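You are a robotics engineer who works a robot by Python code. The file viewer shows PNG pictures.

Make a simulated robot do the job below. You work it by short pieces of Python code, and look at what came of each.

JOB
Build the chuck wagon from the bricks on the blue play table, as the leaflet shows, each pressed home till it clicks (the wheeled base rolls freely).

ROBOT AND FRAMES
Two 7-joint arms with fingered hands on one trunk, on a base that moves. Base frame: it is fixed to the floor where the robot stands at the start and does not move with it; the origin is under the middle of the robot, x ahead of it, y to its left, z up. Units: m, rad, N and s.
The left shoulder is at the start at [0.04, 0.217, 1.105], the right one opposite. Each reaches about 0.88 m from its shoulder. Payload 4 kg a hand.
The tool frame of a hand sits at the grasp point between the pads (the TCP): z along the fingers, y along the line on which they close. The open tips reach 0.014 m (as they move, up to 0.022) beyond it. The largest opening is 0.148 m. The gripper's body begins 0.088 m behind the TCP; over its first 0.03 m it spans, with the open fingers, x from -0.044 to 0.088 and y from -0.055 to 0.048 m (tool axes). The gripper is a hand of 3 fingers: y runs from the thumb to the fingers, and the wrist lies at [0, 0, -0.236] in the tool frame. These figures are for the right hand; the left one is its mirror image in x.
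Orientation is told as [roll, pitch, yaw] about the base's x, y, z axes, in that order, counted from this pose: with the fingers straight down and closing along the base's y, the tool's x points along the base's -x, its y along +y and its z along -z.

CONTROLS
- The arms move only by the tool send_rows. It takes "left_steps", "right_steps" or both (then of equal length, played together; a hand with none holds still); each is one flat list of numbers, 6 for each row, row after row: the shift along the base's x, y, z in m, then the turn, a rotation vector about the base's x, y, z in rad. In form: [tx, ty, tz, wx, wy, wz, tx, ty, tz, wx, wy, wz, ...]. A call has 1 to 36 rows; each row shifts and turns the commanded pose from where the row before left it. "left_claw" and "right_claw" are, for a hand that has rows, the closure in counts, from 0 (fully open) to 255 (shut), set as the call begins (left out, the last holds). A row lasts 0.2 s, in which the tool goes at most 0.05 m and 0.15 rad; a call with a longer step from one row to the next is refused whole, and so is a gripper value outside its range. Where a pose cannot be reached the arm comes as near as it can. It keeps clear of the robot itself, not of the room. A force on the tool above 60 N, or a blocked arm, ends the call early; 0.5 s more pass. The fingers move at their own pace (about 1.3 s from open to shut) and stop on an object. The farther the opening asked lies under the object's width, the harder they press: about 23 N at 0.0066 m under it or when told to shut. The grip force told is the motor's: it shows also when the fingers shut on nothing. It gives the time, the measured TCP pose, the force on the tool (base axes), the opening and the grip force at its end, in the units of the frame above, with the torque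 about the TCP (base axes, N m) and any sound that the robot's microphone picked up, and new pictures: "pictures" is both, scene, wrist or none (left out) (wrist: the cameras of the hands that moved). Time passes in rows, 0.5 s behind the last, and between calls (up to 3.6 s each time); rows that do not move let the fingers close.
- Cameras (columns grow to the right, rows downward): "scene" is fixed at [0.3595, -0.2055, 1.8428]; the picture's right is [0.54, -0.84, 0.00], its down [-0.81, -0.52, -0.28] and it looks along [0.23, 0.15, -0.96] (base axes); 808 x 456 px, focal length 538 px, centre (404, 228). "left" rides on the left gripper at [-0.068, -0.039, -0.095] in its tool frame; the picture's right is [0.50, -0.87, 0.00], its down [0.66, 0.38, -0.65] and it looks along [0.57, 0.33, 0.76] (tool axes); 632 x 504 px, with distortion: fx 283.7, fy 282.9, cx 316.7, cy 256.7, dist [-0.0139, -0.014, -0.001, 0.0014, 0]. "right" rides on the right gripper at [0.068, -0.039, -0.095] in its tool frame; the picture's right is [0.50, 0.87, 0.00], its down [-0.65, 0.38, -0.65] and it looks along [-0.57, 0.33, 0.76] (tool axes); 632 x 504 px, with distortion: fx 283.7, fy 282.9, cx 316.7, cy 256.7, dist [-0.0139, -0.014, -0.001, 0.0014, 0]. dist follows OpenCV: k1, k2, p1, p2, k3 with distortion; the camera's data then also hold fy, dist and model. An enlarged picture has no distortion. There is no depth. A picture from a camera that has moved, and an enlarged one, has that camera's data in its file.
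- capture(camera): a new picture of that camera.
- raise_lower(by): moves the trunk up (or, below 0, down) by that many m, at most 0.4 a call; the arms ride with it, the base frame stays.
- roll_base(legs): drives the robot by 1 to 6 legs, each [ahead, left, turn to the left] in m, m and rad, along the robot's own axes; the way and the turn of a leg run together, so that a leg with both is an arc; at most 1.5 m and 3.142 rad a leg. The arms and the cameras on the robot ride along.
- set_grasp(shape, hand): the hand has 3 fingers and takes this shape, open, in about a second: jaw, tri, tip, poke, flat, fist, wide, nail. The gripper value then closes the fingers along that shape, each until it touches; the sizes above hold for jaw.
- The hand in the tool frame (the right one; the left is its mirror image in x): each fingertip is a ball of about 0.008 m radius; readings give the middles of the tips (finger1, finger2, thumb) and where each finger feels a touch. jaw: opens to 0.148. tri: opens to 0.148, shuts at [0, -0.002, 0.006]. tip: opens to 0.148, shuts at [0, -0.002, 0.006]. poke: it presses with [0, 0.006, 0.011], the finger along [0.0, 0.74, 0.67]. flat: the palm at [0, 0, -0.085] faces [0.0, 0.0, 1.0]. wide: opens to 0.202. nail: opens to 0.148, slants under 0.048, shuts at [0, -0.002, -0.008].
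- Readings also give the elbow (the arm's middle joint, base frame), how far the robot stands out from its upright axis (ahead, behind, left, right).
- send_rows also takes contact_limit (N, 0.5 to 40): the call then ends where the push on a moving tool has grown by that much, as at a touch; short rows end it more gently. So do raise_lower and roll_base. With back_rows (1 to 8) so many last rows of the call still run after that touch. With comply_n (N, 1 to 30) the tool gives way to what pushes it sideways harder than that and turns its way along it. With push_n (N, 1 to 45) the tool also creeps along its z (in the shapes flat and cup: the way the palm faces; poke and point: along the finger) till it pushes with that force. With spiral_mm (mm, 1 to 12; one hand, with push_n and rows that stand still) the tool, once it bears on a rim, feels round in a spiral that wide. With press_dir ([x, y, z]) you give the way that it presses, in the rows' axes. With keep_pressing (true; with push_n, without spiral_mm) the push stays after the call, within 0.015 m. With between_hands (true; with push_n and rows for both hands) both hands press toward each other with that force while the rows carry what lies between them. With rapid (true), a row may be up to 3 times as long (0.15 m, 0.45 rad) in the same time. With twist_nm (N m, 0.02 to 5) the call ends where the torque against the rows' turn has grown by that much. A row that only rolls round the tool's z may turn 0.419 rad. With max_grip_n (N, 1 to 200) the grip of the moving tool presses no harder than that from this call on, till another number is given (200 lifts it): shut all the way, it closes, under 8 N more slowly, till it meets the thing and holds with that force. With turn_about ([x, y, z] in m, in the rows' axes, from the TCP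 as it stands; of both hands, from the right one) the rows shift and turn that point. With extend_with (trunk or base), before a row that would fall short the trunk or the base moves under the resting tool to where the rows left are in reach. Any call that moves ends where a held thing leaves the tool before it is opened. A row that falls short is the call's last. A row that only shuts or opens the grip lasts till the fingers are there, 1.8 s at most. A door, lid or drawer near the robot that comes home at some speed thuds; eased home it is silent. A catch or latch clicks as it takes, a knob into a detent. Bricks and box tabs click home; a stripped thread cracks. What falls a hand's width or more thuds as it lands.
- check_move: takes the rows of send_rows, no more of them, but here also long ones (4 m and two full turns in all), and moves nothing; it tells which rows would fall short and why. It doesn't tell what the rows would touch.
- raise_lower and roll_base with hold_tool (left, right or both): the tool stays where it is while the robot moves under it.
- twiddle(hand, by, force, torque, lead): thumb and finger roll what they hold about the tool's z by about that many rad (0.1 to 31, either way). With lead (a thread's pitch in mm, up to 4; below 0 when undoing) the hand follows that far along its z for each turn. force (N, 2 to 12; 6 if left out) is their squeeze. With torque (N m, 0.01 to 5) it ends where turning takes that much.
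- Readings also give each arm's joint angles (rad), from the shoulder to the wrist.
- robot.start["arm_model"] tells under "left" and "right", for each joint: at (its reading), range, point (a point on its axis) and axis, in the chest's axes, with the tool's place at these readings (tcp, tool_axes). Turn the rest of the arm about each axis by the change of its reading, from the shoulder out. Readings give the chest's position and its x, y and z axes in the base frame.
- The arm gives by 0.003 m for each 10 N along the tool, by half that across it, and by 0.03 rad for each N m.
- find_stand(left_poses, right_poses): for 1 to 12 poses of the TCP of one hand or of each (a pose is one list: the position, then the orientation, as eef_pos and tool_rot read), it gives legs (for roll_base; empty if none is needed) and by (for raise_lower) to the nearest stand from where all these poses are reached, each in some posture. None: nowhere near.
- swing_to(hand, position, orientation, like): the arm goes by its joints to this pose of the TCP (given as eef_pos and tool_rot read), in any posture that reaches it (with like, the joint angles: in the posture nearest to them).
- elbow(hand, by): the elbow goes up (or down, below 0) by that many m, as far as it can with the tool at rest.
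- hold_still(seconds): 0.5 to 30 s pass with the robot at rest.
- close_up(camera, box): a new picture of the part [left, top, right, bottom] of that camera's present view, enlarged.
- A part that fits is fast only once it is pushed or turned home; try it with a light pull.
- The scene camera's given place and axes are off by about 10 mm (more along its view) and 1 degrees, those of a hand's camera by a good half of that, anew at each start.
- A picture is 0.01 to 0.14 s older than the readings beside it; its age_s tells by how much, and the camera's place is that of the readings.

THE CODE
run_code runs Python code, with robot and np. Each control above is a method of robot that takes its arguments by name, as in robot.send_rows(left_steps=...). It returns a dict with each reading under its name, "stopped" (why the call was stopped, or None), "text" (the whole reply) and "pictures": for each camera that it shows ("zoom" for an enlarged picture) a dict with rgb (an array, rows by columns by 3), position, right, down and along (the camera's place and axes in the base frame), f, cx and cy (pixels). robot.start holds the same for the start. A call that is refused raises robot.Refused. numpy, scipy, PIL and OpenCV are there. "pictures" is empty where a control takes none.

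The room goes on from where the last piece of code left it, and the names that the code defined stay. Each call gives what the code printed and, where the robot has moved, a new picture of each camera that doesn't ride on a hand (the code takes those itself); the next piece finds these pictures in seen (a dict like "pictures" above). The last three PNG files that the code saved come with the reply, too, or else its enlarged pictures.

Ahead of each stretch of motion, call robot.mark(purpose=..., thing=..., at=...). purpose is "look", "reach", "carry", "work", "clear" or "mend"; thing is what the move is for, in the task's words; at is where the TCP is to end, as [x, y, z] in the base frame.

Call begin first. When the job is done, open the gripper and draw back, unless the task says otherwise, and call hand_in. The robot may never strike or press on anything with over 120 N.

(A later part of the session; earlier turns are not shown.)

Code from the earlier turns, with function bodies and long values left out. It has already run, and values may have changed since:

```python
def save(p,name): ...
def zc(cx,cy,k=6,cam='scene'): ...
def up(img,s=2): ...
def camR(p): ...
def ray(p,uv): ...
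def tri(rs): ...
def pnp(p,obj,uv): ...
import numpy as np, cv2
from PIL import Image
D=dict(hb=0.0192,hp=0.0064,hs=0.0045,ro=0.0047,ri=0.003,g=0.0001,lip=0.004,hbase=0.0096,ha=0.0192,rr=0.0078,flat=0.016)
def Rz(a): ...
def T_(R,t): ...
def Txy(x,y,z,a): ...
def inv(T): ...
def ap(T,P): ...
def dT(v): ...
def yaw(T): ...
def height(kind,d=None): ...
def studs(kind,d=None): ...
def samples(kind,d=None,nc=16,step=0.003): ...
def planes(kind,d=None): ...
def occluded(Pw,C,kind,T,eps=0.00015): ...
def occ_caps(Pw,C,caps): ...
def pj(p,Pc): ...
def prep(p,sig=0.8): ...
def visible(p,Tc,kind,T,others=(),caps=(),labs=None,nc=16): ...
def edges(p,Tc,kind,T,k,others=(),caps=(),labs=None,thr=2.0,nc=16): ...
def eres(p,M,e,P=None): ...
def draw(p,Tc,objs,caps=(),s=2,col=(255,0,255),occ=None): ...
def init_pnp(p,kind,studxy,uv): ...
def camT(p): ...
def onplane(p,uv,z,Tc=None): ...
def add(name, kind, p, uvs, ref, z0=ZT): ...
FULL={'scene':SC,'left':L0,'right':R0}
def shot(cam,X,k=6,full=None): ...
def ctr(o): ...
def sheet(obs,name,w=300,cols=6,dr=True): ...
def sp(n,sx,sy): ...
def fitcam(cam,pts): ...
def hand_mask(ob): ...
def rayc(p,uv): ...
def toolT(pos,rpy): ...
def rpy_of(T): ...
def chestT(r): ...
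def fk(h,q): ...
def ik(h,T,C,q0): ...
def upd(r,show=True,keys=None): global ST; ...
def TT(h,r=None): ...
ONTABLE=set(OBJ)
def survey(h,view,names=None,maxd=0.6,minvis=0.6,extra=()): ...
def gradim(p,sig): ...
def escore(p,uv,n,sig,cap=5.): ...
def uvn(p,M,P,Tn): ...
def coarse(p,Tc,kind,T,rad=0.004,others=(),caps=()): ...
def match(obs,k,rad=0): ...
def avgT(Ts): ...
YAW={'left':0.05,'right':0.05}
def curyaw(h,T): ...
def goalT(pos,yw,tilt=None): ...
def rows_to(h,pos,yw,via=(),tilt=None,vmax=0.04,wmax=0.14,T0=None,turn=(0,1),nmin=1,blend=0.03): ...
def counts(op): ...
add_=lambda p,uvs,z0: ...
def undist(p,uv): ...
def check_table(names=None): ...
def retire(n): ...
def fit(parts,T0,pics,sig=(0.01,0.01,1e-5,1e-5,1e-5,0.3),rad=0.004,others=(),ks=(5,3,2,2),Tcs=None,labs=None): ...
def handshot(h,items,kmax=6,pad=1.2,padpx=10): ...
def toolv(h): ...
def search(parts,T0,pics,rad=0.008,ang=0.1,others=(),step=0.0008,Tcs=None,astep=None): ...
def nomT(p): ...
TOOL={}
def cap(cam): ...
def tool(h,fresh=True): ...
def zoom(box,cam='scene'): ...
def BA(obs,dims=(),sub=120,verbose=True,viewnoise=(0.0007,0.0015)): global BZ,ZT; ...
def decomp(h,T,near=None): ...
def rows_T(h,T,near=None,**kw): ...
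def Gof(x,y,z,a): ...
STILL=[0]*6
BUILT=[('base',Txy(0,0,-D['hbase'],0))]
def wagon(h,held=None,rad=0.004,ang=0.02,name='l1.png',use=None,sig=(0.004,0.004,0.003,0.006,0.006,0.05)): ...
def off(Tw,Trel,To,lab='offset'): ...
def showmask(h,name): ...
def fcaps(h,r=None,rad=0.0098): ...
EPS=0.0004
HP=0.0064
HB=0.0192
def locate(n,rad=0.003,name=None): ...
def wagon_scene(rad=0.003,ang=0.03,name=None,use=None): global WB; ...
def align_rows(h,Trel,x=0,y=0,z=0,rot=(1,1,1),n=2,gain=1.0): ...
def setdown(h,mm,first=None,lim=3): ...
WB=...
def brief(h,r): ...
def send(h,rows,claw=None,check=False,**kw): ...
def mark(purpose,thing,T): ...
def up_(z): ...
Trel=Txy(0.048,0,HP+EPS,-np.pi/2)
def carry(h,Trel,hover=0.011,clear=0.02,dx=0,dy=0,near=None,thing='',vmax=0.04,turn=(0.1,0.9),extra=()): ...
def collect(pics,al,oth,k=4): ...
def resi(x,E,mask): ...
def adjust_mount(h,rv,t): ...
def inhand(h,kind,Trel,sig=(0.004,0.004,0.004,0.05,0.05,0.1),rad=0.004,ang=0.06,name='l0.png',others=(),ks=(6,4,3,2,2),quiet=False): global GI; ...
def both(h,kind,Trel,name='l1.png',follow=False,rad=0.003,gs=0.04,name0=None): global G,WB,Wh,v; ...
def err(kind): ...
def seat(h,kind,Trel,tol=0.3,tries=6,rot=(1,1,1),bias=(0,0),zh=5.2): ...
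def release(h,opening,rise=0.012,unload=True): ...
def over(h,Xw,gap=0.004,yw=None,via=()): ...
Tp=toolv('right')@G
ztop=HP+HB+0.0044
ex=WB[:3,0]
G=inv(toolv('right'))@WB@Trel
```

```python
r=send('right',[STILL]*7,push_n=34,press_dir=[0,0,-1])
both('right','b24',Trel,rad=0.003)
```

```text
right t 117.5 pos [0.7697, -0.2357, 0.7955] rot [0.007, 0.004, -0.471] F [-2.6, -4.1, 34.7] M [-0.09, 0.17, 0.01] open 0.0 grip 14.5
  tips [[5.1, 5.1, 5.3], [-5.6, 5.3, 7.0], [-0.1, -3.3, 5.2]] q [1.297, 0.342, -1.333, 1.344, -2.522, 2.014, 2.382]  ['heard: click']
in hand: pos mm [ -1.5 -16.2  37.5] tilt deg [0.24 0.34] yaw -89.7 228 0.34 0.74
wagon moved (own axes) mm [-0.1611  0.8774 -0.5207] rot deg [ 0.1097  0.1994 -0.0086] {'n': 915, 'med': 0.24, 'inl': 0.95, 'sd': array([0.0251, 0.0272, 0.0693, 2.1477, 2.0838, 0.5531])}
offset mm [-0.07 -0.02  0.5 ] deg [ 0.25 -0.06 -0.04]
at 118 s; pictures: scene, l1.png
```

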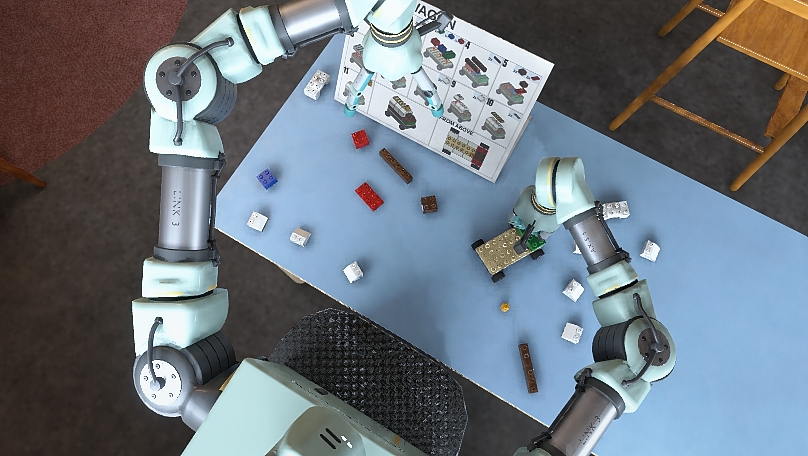

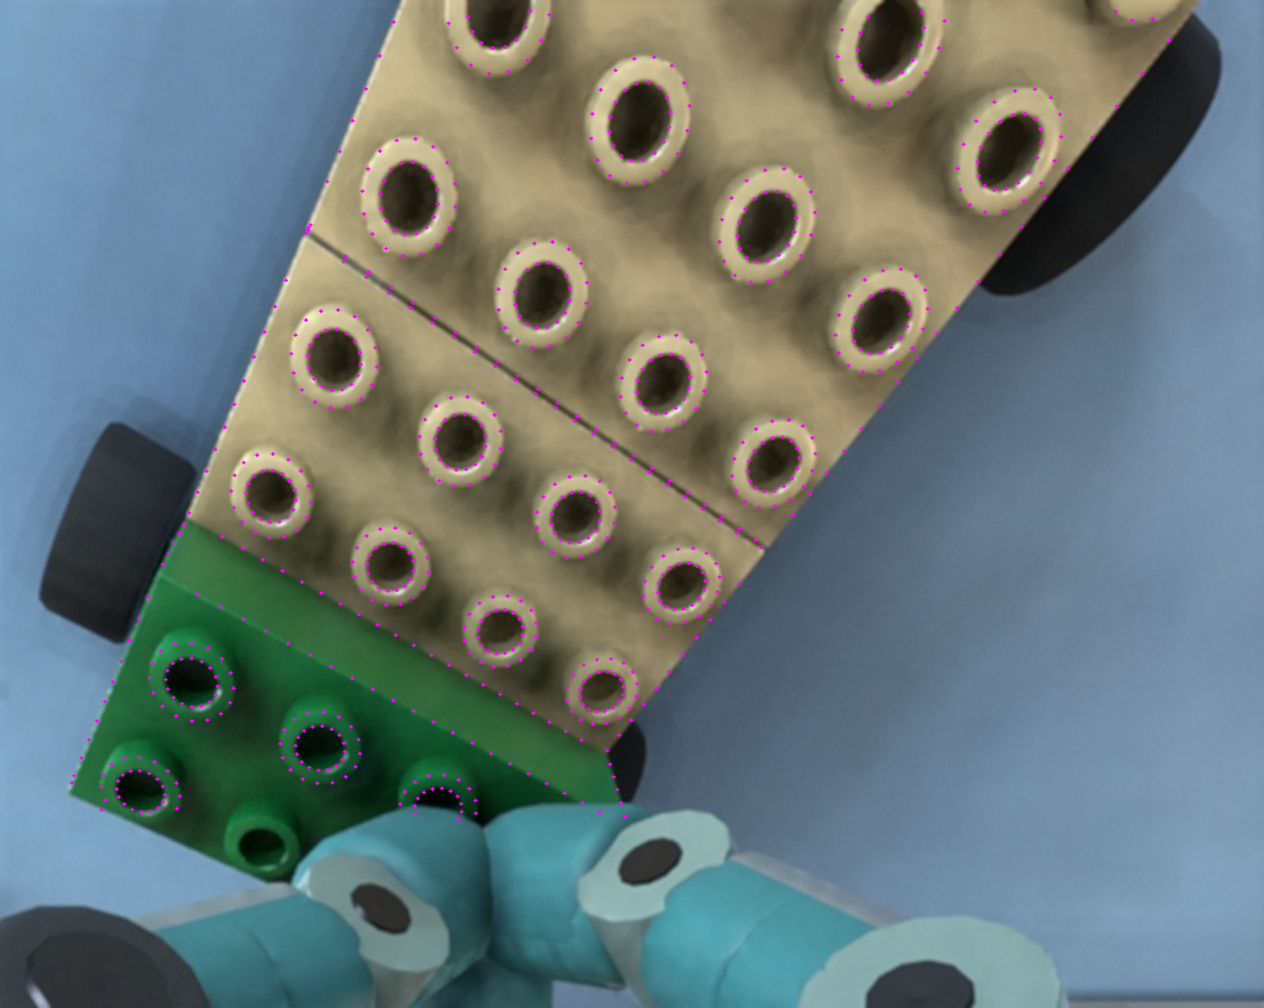

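```python
BUILT.append(('b24',Trel));ONTABLE.discard('green')
def send2(gen,claws={},check=False,**kw):
    """gen: {hand: function(nmin)->rows}"""
    n=max(len(g(1)) for g in gen.values());R={h:g(n) for h,g in gen.items()}
    n=max(len(x) for x in R.values());a={}
    for h in R:
        R[h]=np.vstack([R[h],np.zeros((n-len(R[h]),6))]);a[h+'_steps']=[float(x) for x in R[h].ravel()]
    c=robot.check_move(**a)
    if 'every row is in reach' not in c['text']: print(c['text']);raise RuntimeError('reach')
    if check: return
    for h,c in claws.items(): a[h+'_claw']=int(c)
    r=upd(robot.send_rows(**a,**kw),False)
    for h in R: YAW[h]+=R[h][:,5].sum();brief(h,r);cap(h);curyaw(h,TOOL[h])
    return r
mark('clear','green brick',toolv('right')[:3,3]+up_(0.02))
r=send('right',[[0,0,0.007,0,0,0],[0,0,0.010,0,0,0],[0,0,0.012,0,0,0]])
Tp=locate('blue');Tw=locate('wA')
Gd=Gof(0,12.5,22,0)
Tg=Tp@Txy(0,0,0.03,np.pi)@inv(Gd);print(decomp('left',Tg))
TgR=Tw@Txy(0,0,0.085,0)@inv(Gof(0,0,20,0));print(decomp('right',TgR))
TR=tool('right');TL=tool('left')
gen={'left':lambda n:rows_T('left',Tg,via=[Tg[:3,3]+[0.01,-0.01,0.06]],nmin=n,T0=TL),
     'right':lambda n:rows_T('right',TgR,via=[TR[:3,3]+[-0.015,-0.015,0.025]],nmin=n,T0=TR)}
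mark('reach','blue 2x2 brick',Tp@Txy(0,0,0,np.pi)@inv(Gd))
r=send2(gen,{'left':counts(0.054),'right':counts(0.048)})
Tp=Tp@Txy(0,0,0,np.pi)
G=inhand('left','b22',inv(toolv('left'))@Tp,rad=0.005)
Image.fromarray(up(FULL['left']['rgb'])).save('l1.png')
```

```text
right t 118.7 pos [0.7665, -0.2345, 0.8068] rot [-0.003, 0.004, -0.471] F [-0.3, 0.1, 0.5] M [0.03, 0.0, -0.01] open 0.0 grip 15.0
  tips [[5.1, 5.1, 5.3], [-5.9, 4.4, 6.1], [0.2, -4.7, 5.5]] q [1.321, 0.353, -1.339, 1.379, -2.513, 2.044, 2.393]  []
blue scene: moved [0.  0.1 0. ] yaw -16.9 score 0.64 0.29 0.84
wA scene: moved [-0. -0.  0.] yaw -137.4 score 0.76 0.18 1.0
(array([0.5642, 0.2865, 0.7708]), np.float64(-0.2942318894486624), array([ 0., -0.,  0.]))
(array([ 0.531 , -0.386 ,  0.8238]), np.float64(0.7426880310270116), array([0., 0., 0.]))
left t 122.7 pos [0.563, 0.2855, 0.7701] rot [-0.003, 0.0, -0.293] F [-0.1, 0.8, -0.6] M [0.03, 0.02, -0.01] open 0.0559 grip 0.1
  tips [[-29.8, 17.8, 5.8], [30.0, 17.8, 6.6], [0.1, -35.4, 4.7]] q [1.614, 1.321, -1.962, 1.946, -2.117, 1.471, -1.696]  []
right t 122.7 pos [0.5329, -0.3856, 0.8235] rot [0.002, -0.004, 0.74] F [-0.4, 0.0, 0.3] M [0.01, 0.02, 0.01] open 0.0485 grip 0.1
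  tips [[28.5, 16.2, 5.5], [-28.2, 15.9, 5.7], [0.3, -31.7, 5.5]] q [1.33, 1.014, -1.484, 2.457, -2.374, 1.936, 1.689]  []
in hand: pos mm [-1.3 13.2 51.3] tilt deg [ 0.21 -0.27] yaw 0.16 258 0.33 0.92
at 123 s; pictures: scene, l0.png, l1.png
```

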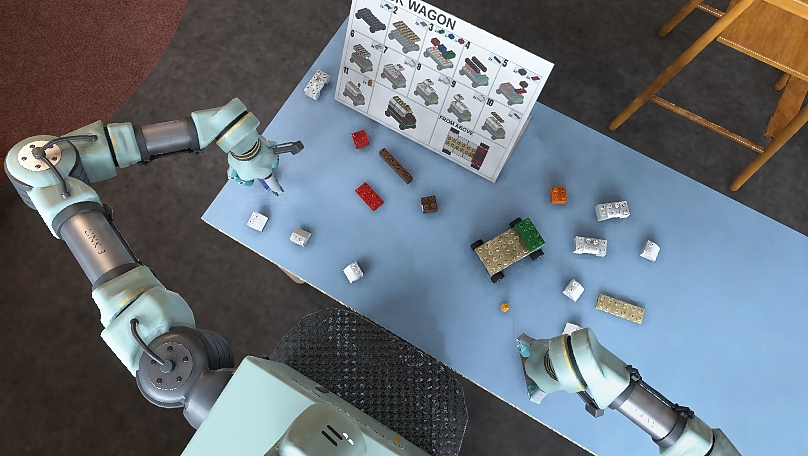

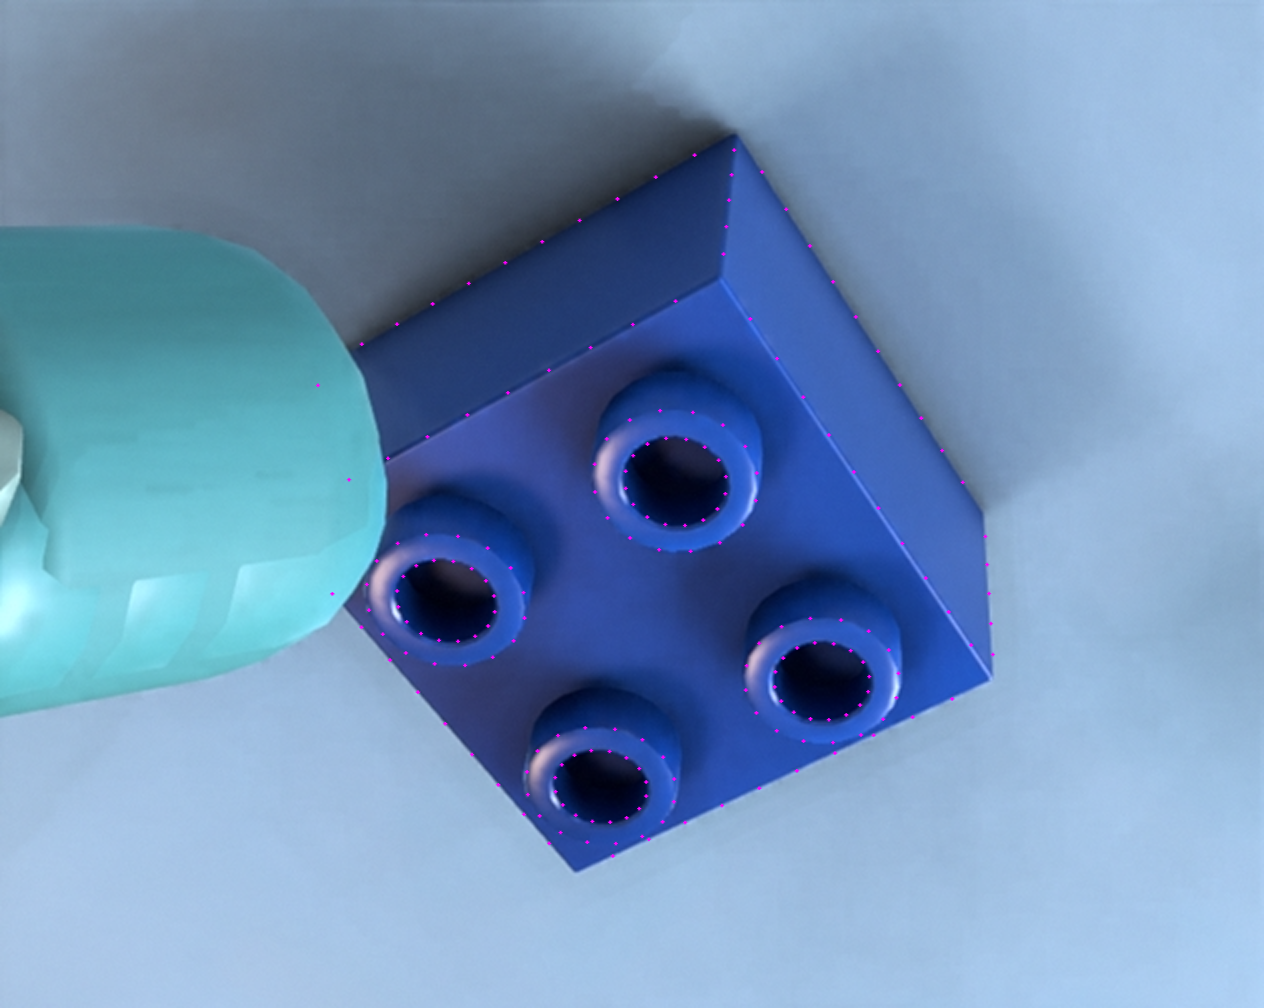

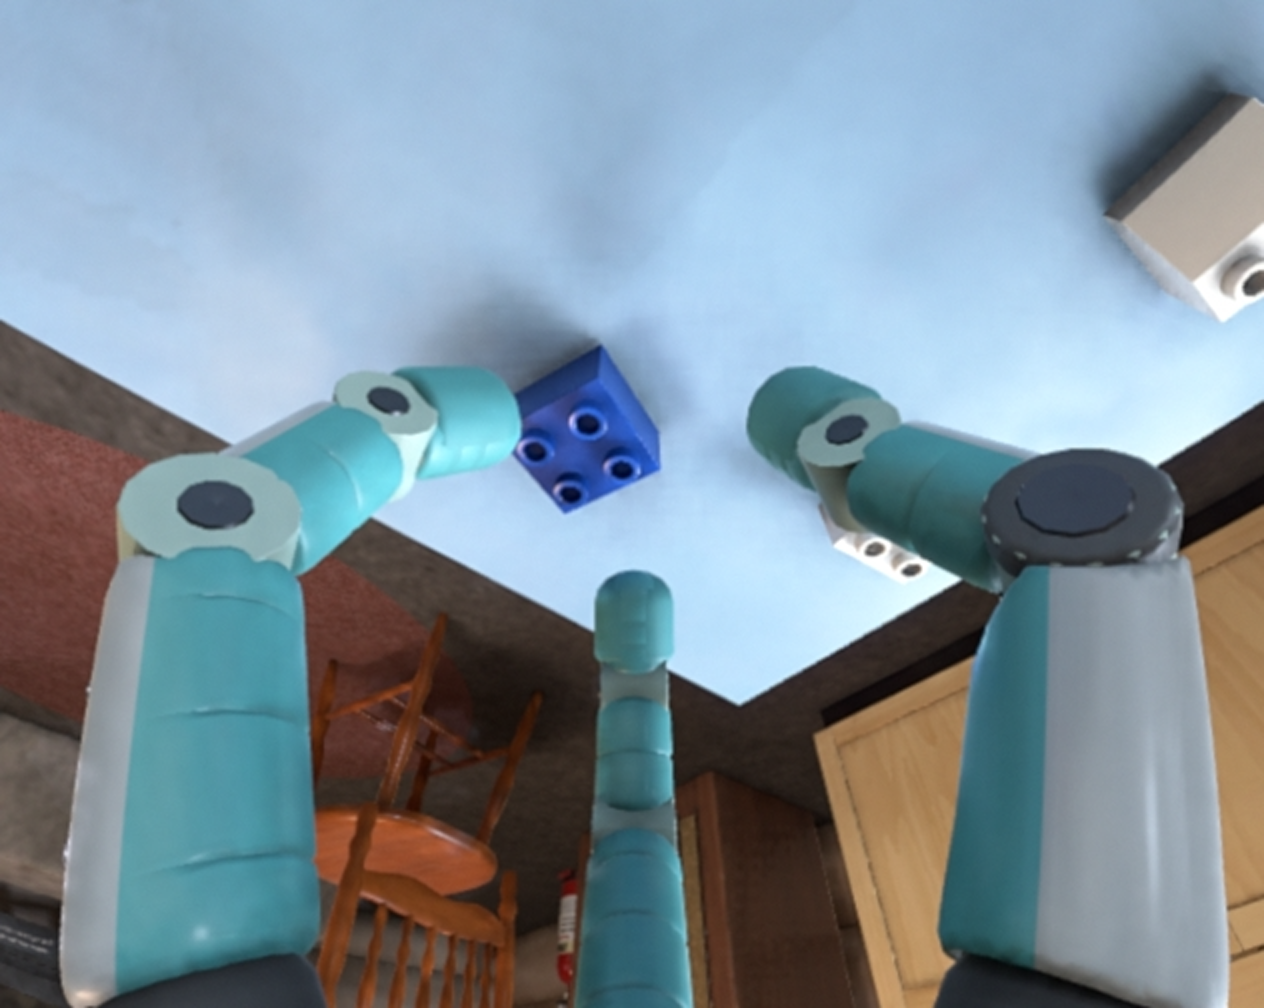

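```python
def descend(h,kind,Gd,tol=0.003,vmax=0.012,name=None):
    global G
    Tp=toolv(h)@G;Tp=Txy(*Tp[:3,3],yaw(Tp))
    r=send(h,rows_T(h,Tp@inv(Gd),vmax=vmax))
    G=inhand(h,kind,inv(toolv(h))@Tp,name=name)
    assert np.linalg.norm(G[:3,3]-Gd[:3,3])<tol and GI['inl']>0.6
descend('left','b22',Gd)
r=send('left',[STILL],claw=counts(0.02),max_grip_n=20)
G=inhand('left','b22',G,rad=0.005)
```

```text
left t 123.9 pos [0.5648, 0.2849, 0.7422] rot [0.004, -0.004, -0.304] F [0.3, -0.4, 0.4] M [0.0, 0.01, -0.01] open 0.0559 grip 0.0
  tips [[-29.8, 17.8, 5.8], [30.0, 17.8, 6.6], [0.1, -35.4, 4.7]] q [1.539, 1.295, -1.969, 1.915, -2.131, 1.379, -1.656]  []
in hand: pos mm [ 0.3 12.7 22.5] tilt deg [-0.05  0.01] yaw -0.33 260 0.33 0.92
left t 125.3 pos [0.5647, 0.2849, 0.7426] rot [0.002, -0.004, -0.304] F [-0.1, 0.6, -0.2] M [0.0, -0.01, 0.01] open 0.0326 grip 20.6
  tips [[-21.0, 5.9, 4.0], [21.9, 5.5, 4.4], [0.0, -12.7, 0.9]] q [1.539, 1.295, -1.969, 1.915, -2.131, 1.381, -1.658]  ['left_touch: [[-0.016, 0.0063, 0.004], [0.0155, 0.0065, 0.0037], [0.0, -0.0072, 0.0012]]']
in hand: pos mm [ 0.2  3.7 20.3] tilt deg [-0.07  6.12] yaw -0.19 222 0.33 0.93
at 125 s; pictures: scene, l0.png
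```

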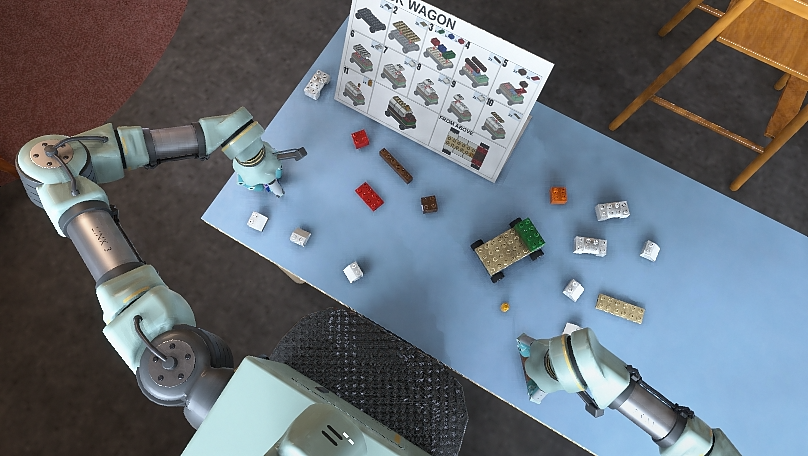

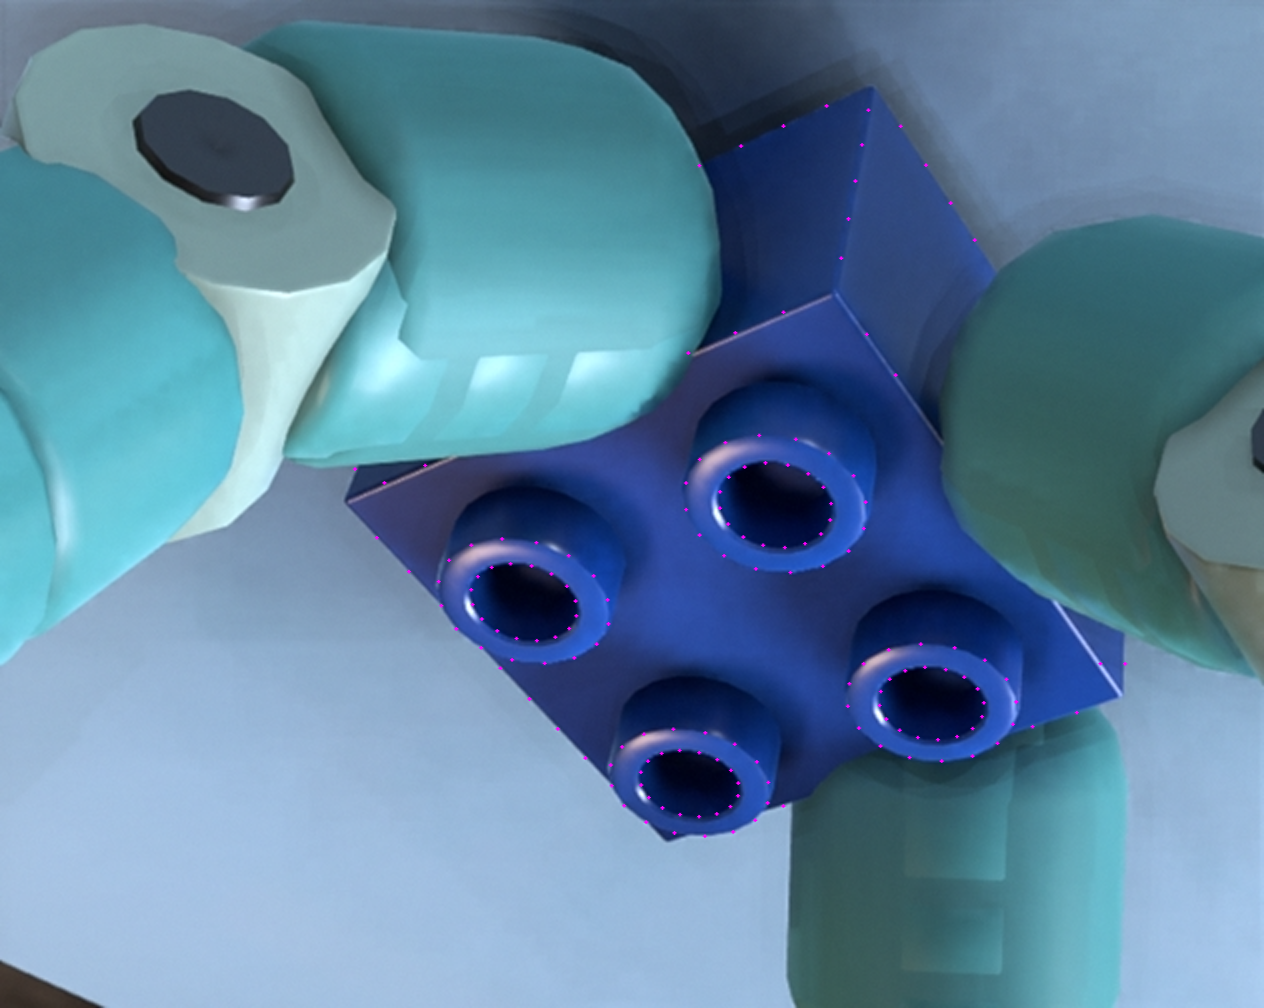

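```python
Trel=Txy(0,0,HP+EPS,np.pi/2)
mark('carry','blue 2x2 brick',WB@Trel@inv(G))
r=send('left',[[0,0,0.006,0,0,0],[0.001,-0.001,0.012,0,0,0],[0.002,-0.004,0.016,0,0,0]],max_grip_n=12)
G=inhand('left','b22',G,rad=0.005,sig=(0.004,0.004,0.004,0.1,0.1,0.1),ks=(20,12,8,5,3,2))
wagon_scene()
print(decomp('left',WB@Trel@inv(G),near=-2))
```

```text
left t 126.5 pos [0.5679, 0.2793, 0.7761] rot [0.004, -0.004, -0.304] F [0.2, -0.2, 0.2] M [0.03, -0.01, -0.01] open 0.0346 grip 12.6
  tips [[-21.0, 5.9, 4.0], [21.9, 5.5, 4.4], [0.4, -15.1, 1.3]] q [1.613, 1.311, -1.943, 1.953, -2.128, 1.492, -1.695]  ['left_touch: [[-0.0163, 0.0058, 0.0036], [0.016, 0.0059, 0.0037], [0.0004, -0.0074, 0.0016]]']
in hand: pos mm [ 0.3  3.9 20.6] tilt deg [-0.08  5.84] yaw -0.2 227 0.29 0.92
wagon(scene) [ 0.7175 -0.2284  0.7505] -27.16 moved [-2.9 -1.4 -0.4] score 0.67 0.2 0.96
(array([ 0.7121, -0.2258,  0.7774]), np.float64(-2.048374494754034), array([-0.0482, -0.09  ,  0.0001]))
at 127 s; pictures: scene, l0.png
```

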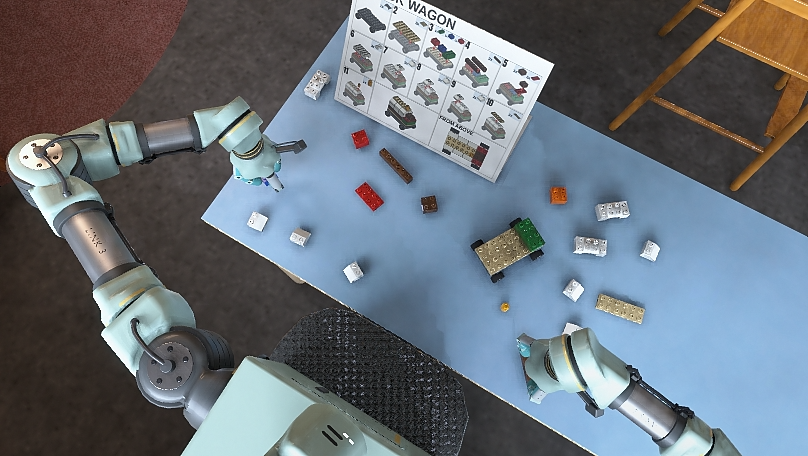

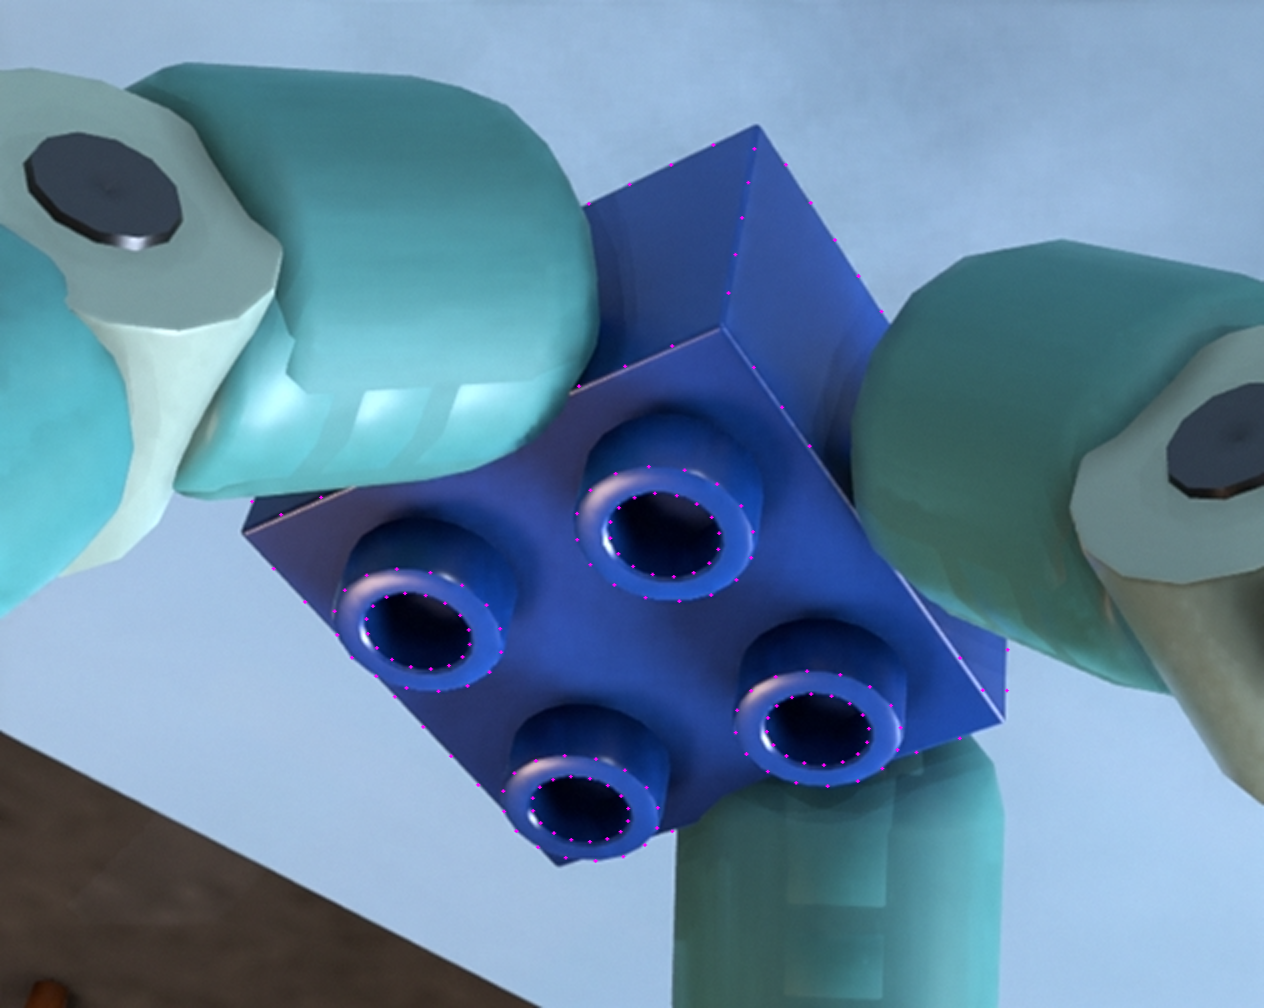

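```python
def carry(h,Trel,hover=0.011,clear=0.012,dx=0,dy=0,near=None,thing='',vmax=0.04,turn=(0.05,0.9),extra=(),lift=True,dry=False):
    Tg=WB@Txy(dx,dy,hover,0)@Trel@inv(G);T0=toolv(h)
    top=WB[2,3]+max(T[2,3]+height(k) for k,T in BUILT)+D['hs']
    zc_=max(top+clear+G[2,3],Tg[2,3]+0.004)
    u=Tg[:3,3]-T0[:3,3];u[2]=0;L=np.linalg.norm(u);u/=L
    first=np.r_[T0[:2,3]+0.008*u[:2],zc_] if lift else np.r_[T0[:2,3]+min(0.08,L/3)*u[:2],zc_]
    rows=rows_T(h,Tg,near=near,via=[first]+list(extra)+[np.r_[Tg[:2,3]-0.003*u[:2],zc_]],vmax=vmax,turn=turn,blend=0.025)
    print('goal',decomp(h,Tg,near),len(rows))
    assert send(h,rows,check=True)
    if dry: return rows
    mark('carry',thing,WB@Trel@inv(G));return send(h,rows)
r=carry('left',Trel,near=-2,thing='blue 2x2 brick',lift=False)
both('left','b22',Trel,rad=0.004,name0='l0.png')
```

```text
goal (array([ 0.7121, -0.2258,  0.7884]), np.float64(-2.048374494754034), array([-0.0482, -0.09  ,  0.0001])) 18
left t 131.3 pos [0.7134, -0.2273, 0.7894] rot [0.108, -0.003, -2.039] F [-0.4, -0.3, -1.3] M [0.01, 0.0, -0.05] open 0.0329 grip 12.2
  tips [[-21.0, 5.9, 4.0], [21.9, 5.5, 4.4], [-0.2, -15.2, 2.1]] q [1.593, -0.024, -1.913, 1.367, -1.957, 1.379, -2.649]  ['left_touch: [[-0.016, 0.0062, 0.0045], [0.0161, 0.0062, 0.0041], -]']
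in hand: pos mm [ 0.1  4.1 20.5] tilt deg [-0.12  5.62] yaw -0.35 227 0.28 0.93
wagon moved (own axes) mm [-2.4817  1.8598  0.5329] rot deg [-0.0804  0.0672  0.0474] {'n': 970, 'med': 0.29, 'inl': 0.91, 'sd': array([0.0348, 0.0312, 0.0514, 1.5707, 1.1065, 0.6768])}
offset mm [-1.78 -3.96 11.33] deg [-0.61  0.02  0.64]
at 131 s; pictures: scene, l0.png, l1.png
```

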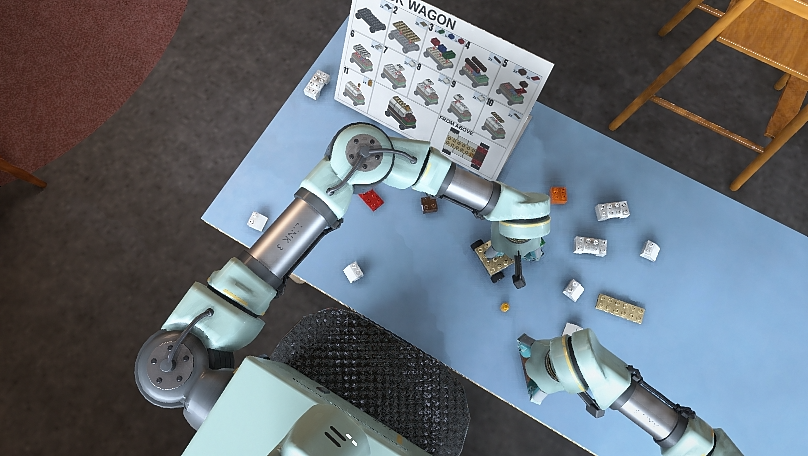

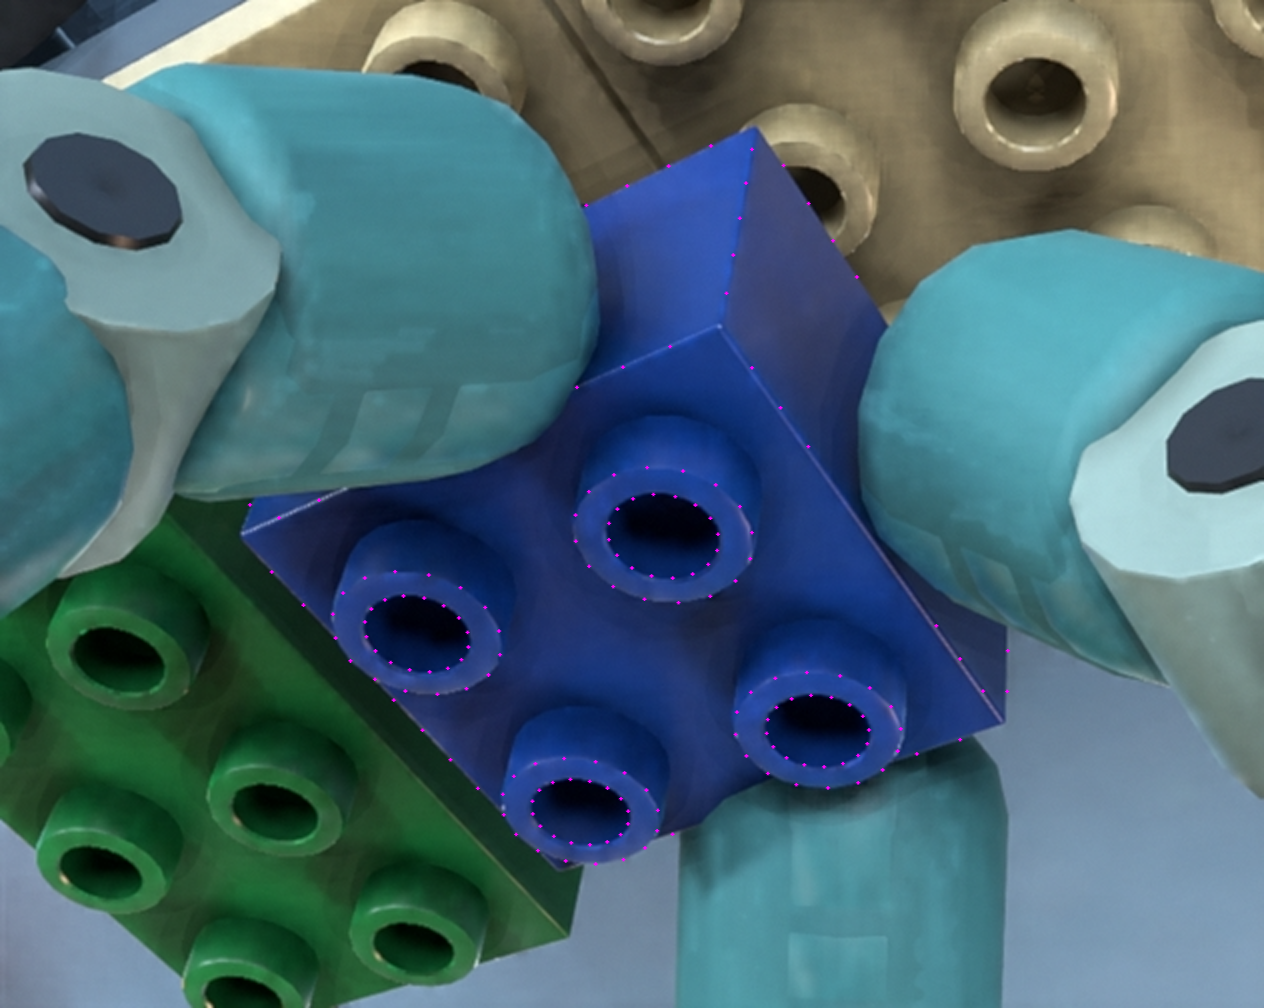

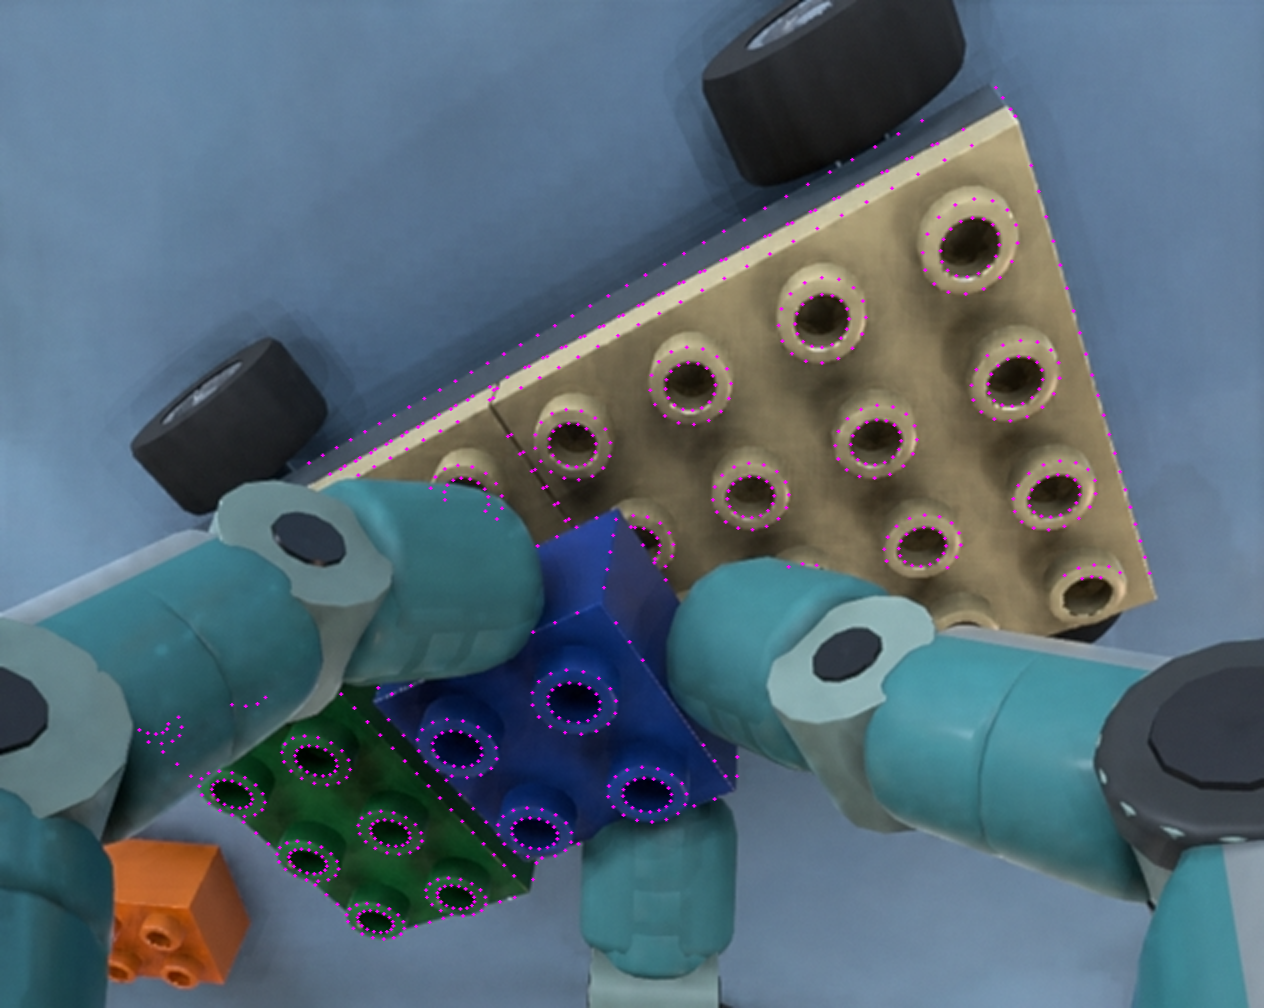

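```python
import inspect
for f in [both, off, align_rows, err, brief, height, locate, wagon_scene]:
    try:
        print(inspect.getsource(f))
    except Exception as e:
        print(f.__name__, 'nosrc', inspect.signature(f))
print(D)
cap('left');both('left','b22',Trel,rad=0.0015)
```

```text
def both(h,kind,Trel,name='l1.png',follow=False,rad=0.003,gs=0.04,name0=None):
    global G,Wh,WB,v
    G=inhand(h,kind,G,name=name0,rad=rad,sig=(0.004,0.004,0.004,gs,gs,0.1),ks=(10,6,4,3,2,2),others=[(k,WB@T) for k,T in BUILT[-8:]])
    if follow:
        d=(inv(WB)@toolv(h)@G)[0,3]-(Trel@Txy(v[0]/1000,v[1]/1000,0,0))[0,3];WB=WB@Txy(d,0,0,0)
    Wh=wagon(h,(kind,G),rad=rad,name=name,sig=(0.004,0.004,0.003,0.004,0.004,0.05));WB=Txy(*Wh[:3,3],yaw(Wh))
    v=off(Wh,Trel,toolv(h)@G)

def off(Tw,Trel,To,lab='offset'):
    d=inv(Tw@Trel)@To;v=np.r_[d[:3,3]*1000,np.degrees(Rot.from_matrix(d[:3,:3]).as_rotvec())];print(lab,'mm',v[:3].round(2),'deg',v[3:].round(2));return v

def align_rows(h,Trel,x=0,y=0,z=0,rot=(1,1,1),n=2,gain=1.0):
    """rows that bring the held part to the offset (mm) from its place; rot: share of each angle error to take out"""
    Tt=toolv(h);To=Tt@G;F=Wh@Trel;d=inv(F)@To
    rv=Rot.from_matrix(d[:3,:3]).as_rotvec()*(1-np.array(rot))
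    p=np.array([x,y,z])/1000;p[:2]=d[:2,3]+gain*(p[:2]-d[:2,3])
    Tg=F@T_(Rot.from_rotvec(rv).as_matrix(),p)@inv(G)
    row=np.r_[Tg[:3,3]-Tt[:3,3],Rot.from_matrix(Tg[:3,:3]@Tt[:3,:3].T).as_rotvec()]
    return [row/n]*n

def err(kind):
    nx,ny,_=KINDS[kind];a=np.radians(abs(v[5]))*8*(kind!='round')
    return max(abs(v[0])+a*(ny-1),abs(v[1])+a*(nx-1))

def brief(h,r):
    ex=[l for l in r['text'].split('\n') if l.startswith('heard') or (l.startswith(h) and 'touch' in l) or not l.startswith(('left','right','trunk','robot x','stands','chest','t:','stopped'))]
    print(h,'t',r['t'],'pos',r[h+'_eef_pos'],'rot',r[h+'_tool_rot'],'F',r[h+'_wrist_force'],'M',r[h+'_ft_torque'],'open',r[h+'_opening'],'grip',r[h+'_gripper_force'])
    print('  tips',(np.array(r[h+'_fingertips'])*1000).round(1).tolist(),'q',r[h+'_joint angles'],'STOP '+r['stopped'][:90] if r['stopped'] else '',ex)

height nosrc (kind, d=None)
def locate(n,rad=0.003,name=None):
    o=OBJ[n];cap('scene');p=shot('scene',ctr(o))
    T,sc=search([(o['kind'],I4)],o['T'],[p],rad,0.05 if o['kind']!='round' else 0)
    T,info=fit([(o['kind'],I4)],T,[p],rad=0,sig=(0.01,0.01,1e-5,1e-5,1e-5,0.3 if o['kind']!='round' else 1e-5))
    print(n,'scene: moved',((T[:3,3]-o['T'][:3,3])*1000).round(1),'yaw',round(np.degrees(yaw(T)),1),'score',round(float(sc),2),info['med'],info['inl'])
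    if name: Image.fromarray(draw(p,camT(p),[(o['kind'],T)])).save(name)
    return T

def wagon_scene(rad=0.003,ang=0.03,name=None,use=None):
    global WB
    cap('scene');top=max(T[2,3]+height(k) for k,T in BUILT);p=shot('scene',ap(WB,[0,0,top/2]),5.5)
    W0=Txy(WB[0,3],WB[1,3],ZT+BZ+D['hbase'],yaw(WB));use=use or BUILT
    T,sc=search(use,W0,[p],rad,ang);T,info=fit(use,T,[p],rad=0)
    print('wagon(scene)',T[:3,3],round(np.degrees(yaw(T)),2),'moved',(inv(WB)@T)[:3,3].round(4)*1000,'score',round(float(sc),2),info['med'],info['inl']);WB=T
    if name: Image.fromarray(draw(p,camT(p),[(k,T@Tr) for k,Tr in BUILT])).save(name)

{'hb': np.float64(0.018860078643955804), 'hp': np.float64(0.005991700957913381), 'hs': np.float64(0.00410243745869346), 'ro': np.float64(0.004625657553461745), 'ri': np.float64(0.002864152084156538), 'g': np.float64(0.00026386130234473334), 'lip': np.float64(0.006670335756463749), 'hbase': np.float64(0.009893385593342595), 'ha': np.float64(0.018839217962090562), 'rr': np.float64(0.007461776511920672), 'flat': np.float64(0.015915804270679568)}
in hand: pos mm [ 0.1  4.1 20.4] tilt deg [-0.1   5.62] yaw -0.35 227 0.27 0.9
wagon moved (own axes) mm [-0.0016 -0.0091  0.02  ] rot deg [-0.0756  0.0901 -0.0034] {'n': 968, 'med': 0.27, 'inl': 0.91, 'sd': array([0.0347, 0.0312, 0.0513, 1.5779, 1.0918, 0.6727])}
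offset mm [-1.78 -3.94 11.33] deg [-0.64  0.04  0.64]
at 131 s; pictures: l1.png
```

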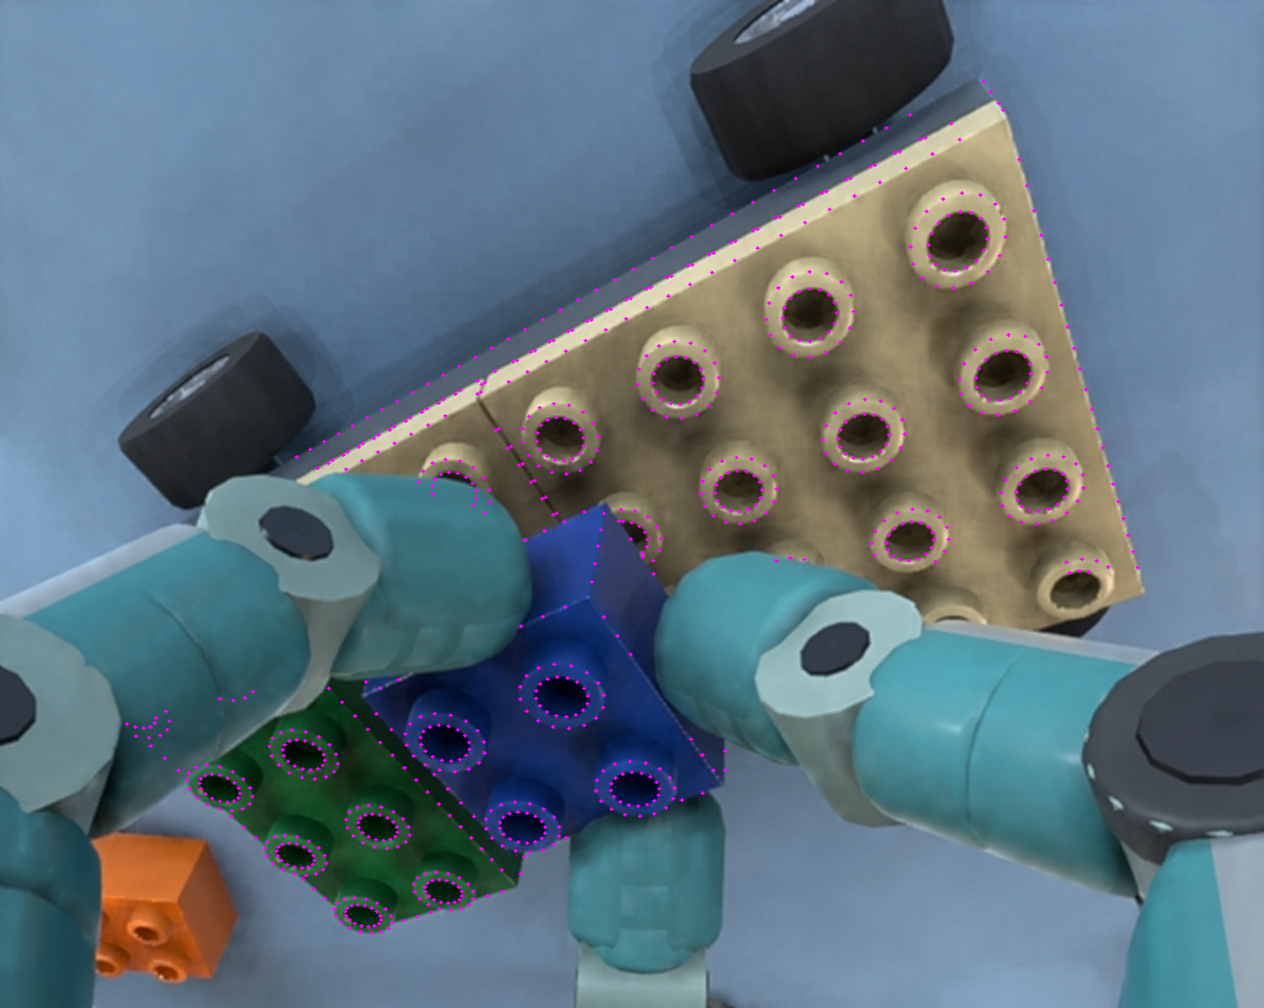

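```python
mark('carry','blue 2x2 brick',WB@Trel@inv(G))
r=send('left',align_rows('left',Trel,0,0,5.4,n=2))
both('left','b22',Trel,rad=0.0015)
```

```text
left t 132.1 pos [0.7123, -0.2227, 0.7838] rot [0.093, 0.005, -2.055] F [0.1, 0.1, -0.1] M [0.0, -0.03, 0.01] open 0.0329 grip 12.3
  tips [[-21.0, 5.9, 4.0], [21.9, 5.5, 4.4], [-0.2, -15.2, 2.1]] q [1.588, -0.024, -1.923, 1.363, -1.951, 1.382, -2.669]  ['left_touch: [[-0.0162, 0.0059, 0.0044], [0.0158, 0.0053, 0.004], -]']
in hand: pos mm [ 0.2  4.1 20.5] tilt deg [-0.14  5.57] yaw -0.35 228 0.25 0.92
wagon moved (own axes) mm [-0.377   0.7951  0.1383] rot deg [-0.1234  0.1811 -0.0593] {'n': 881, 'med': 0.32, 'inl': 0.89, 'sd': array([0.038 , 0.0326, 0.0552, 1.6844, 1.1159, 0.7084])}
offset mm [ 0.93 -0.08  5.75] deg [ 0.11 -0.5  -0.16]
at 132 s; pictures: scene, l1.png
```

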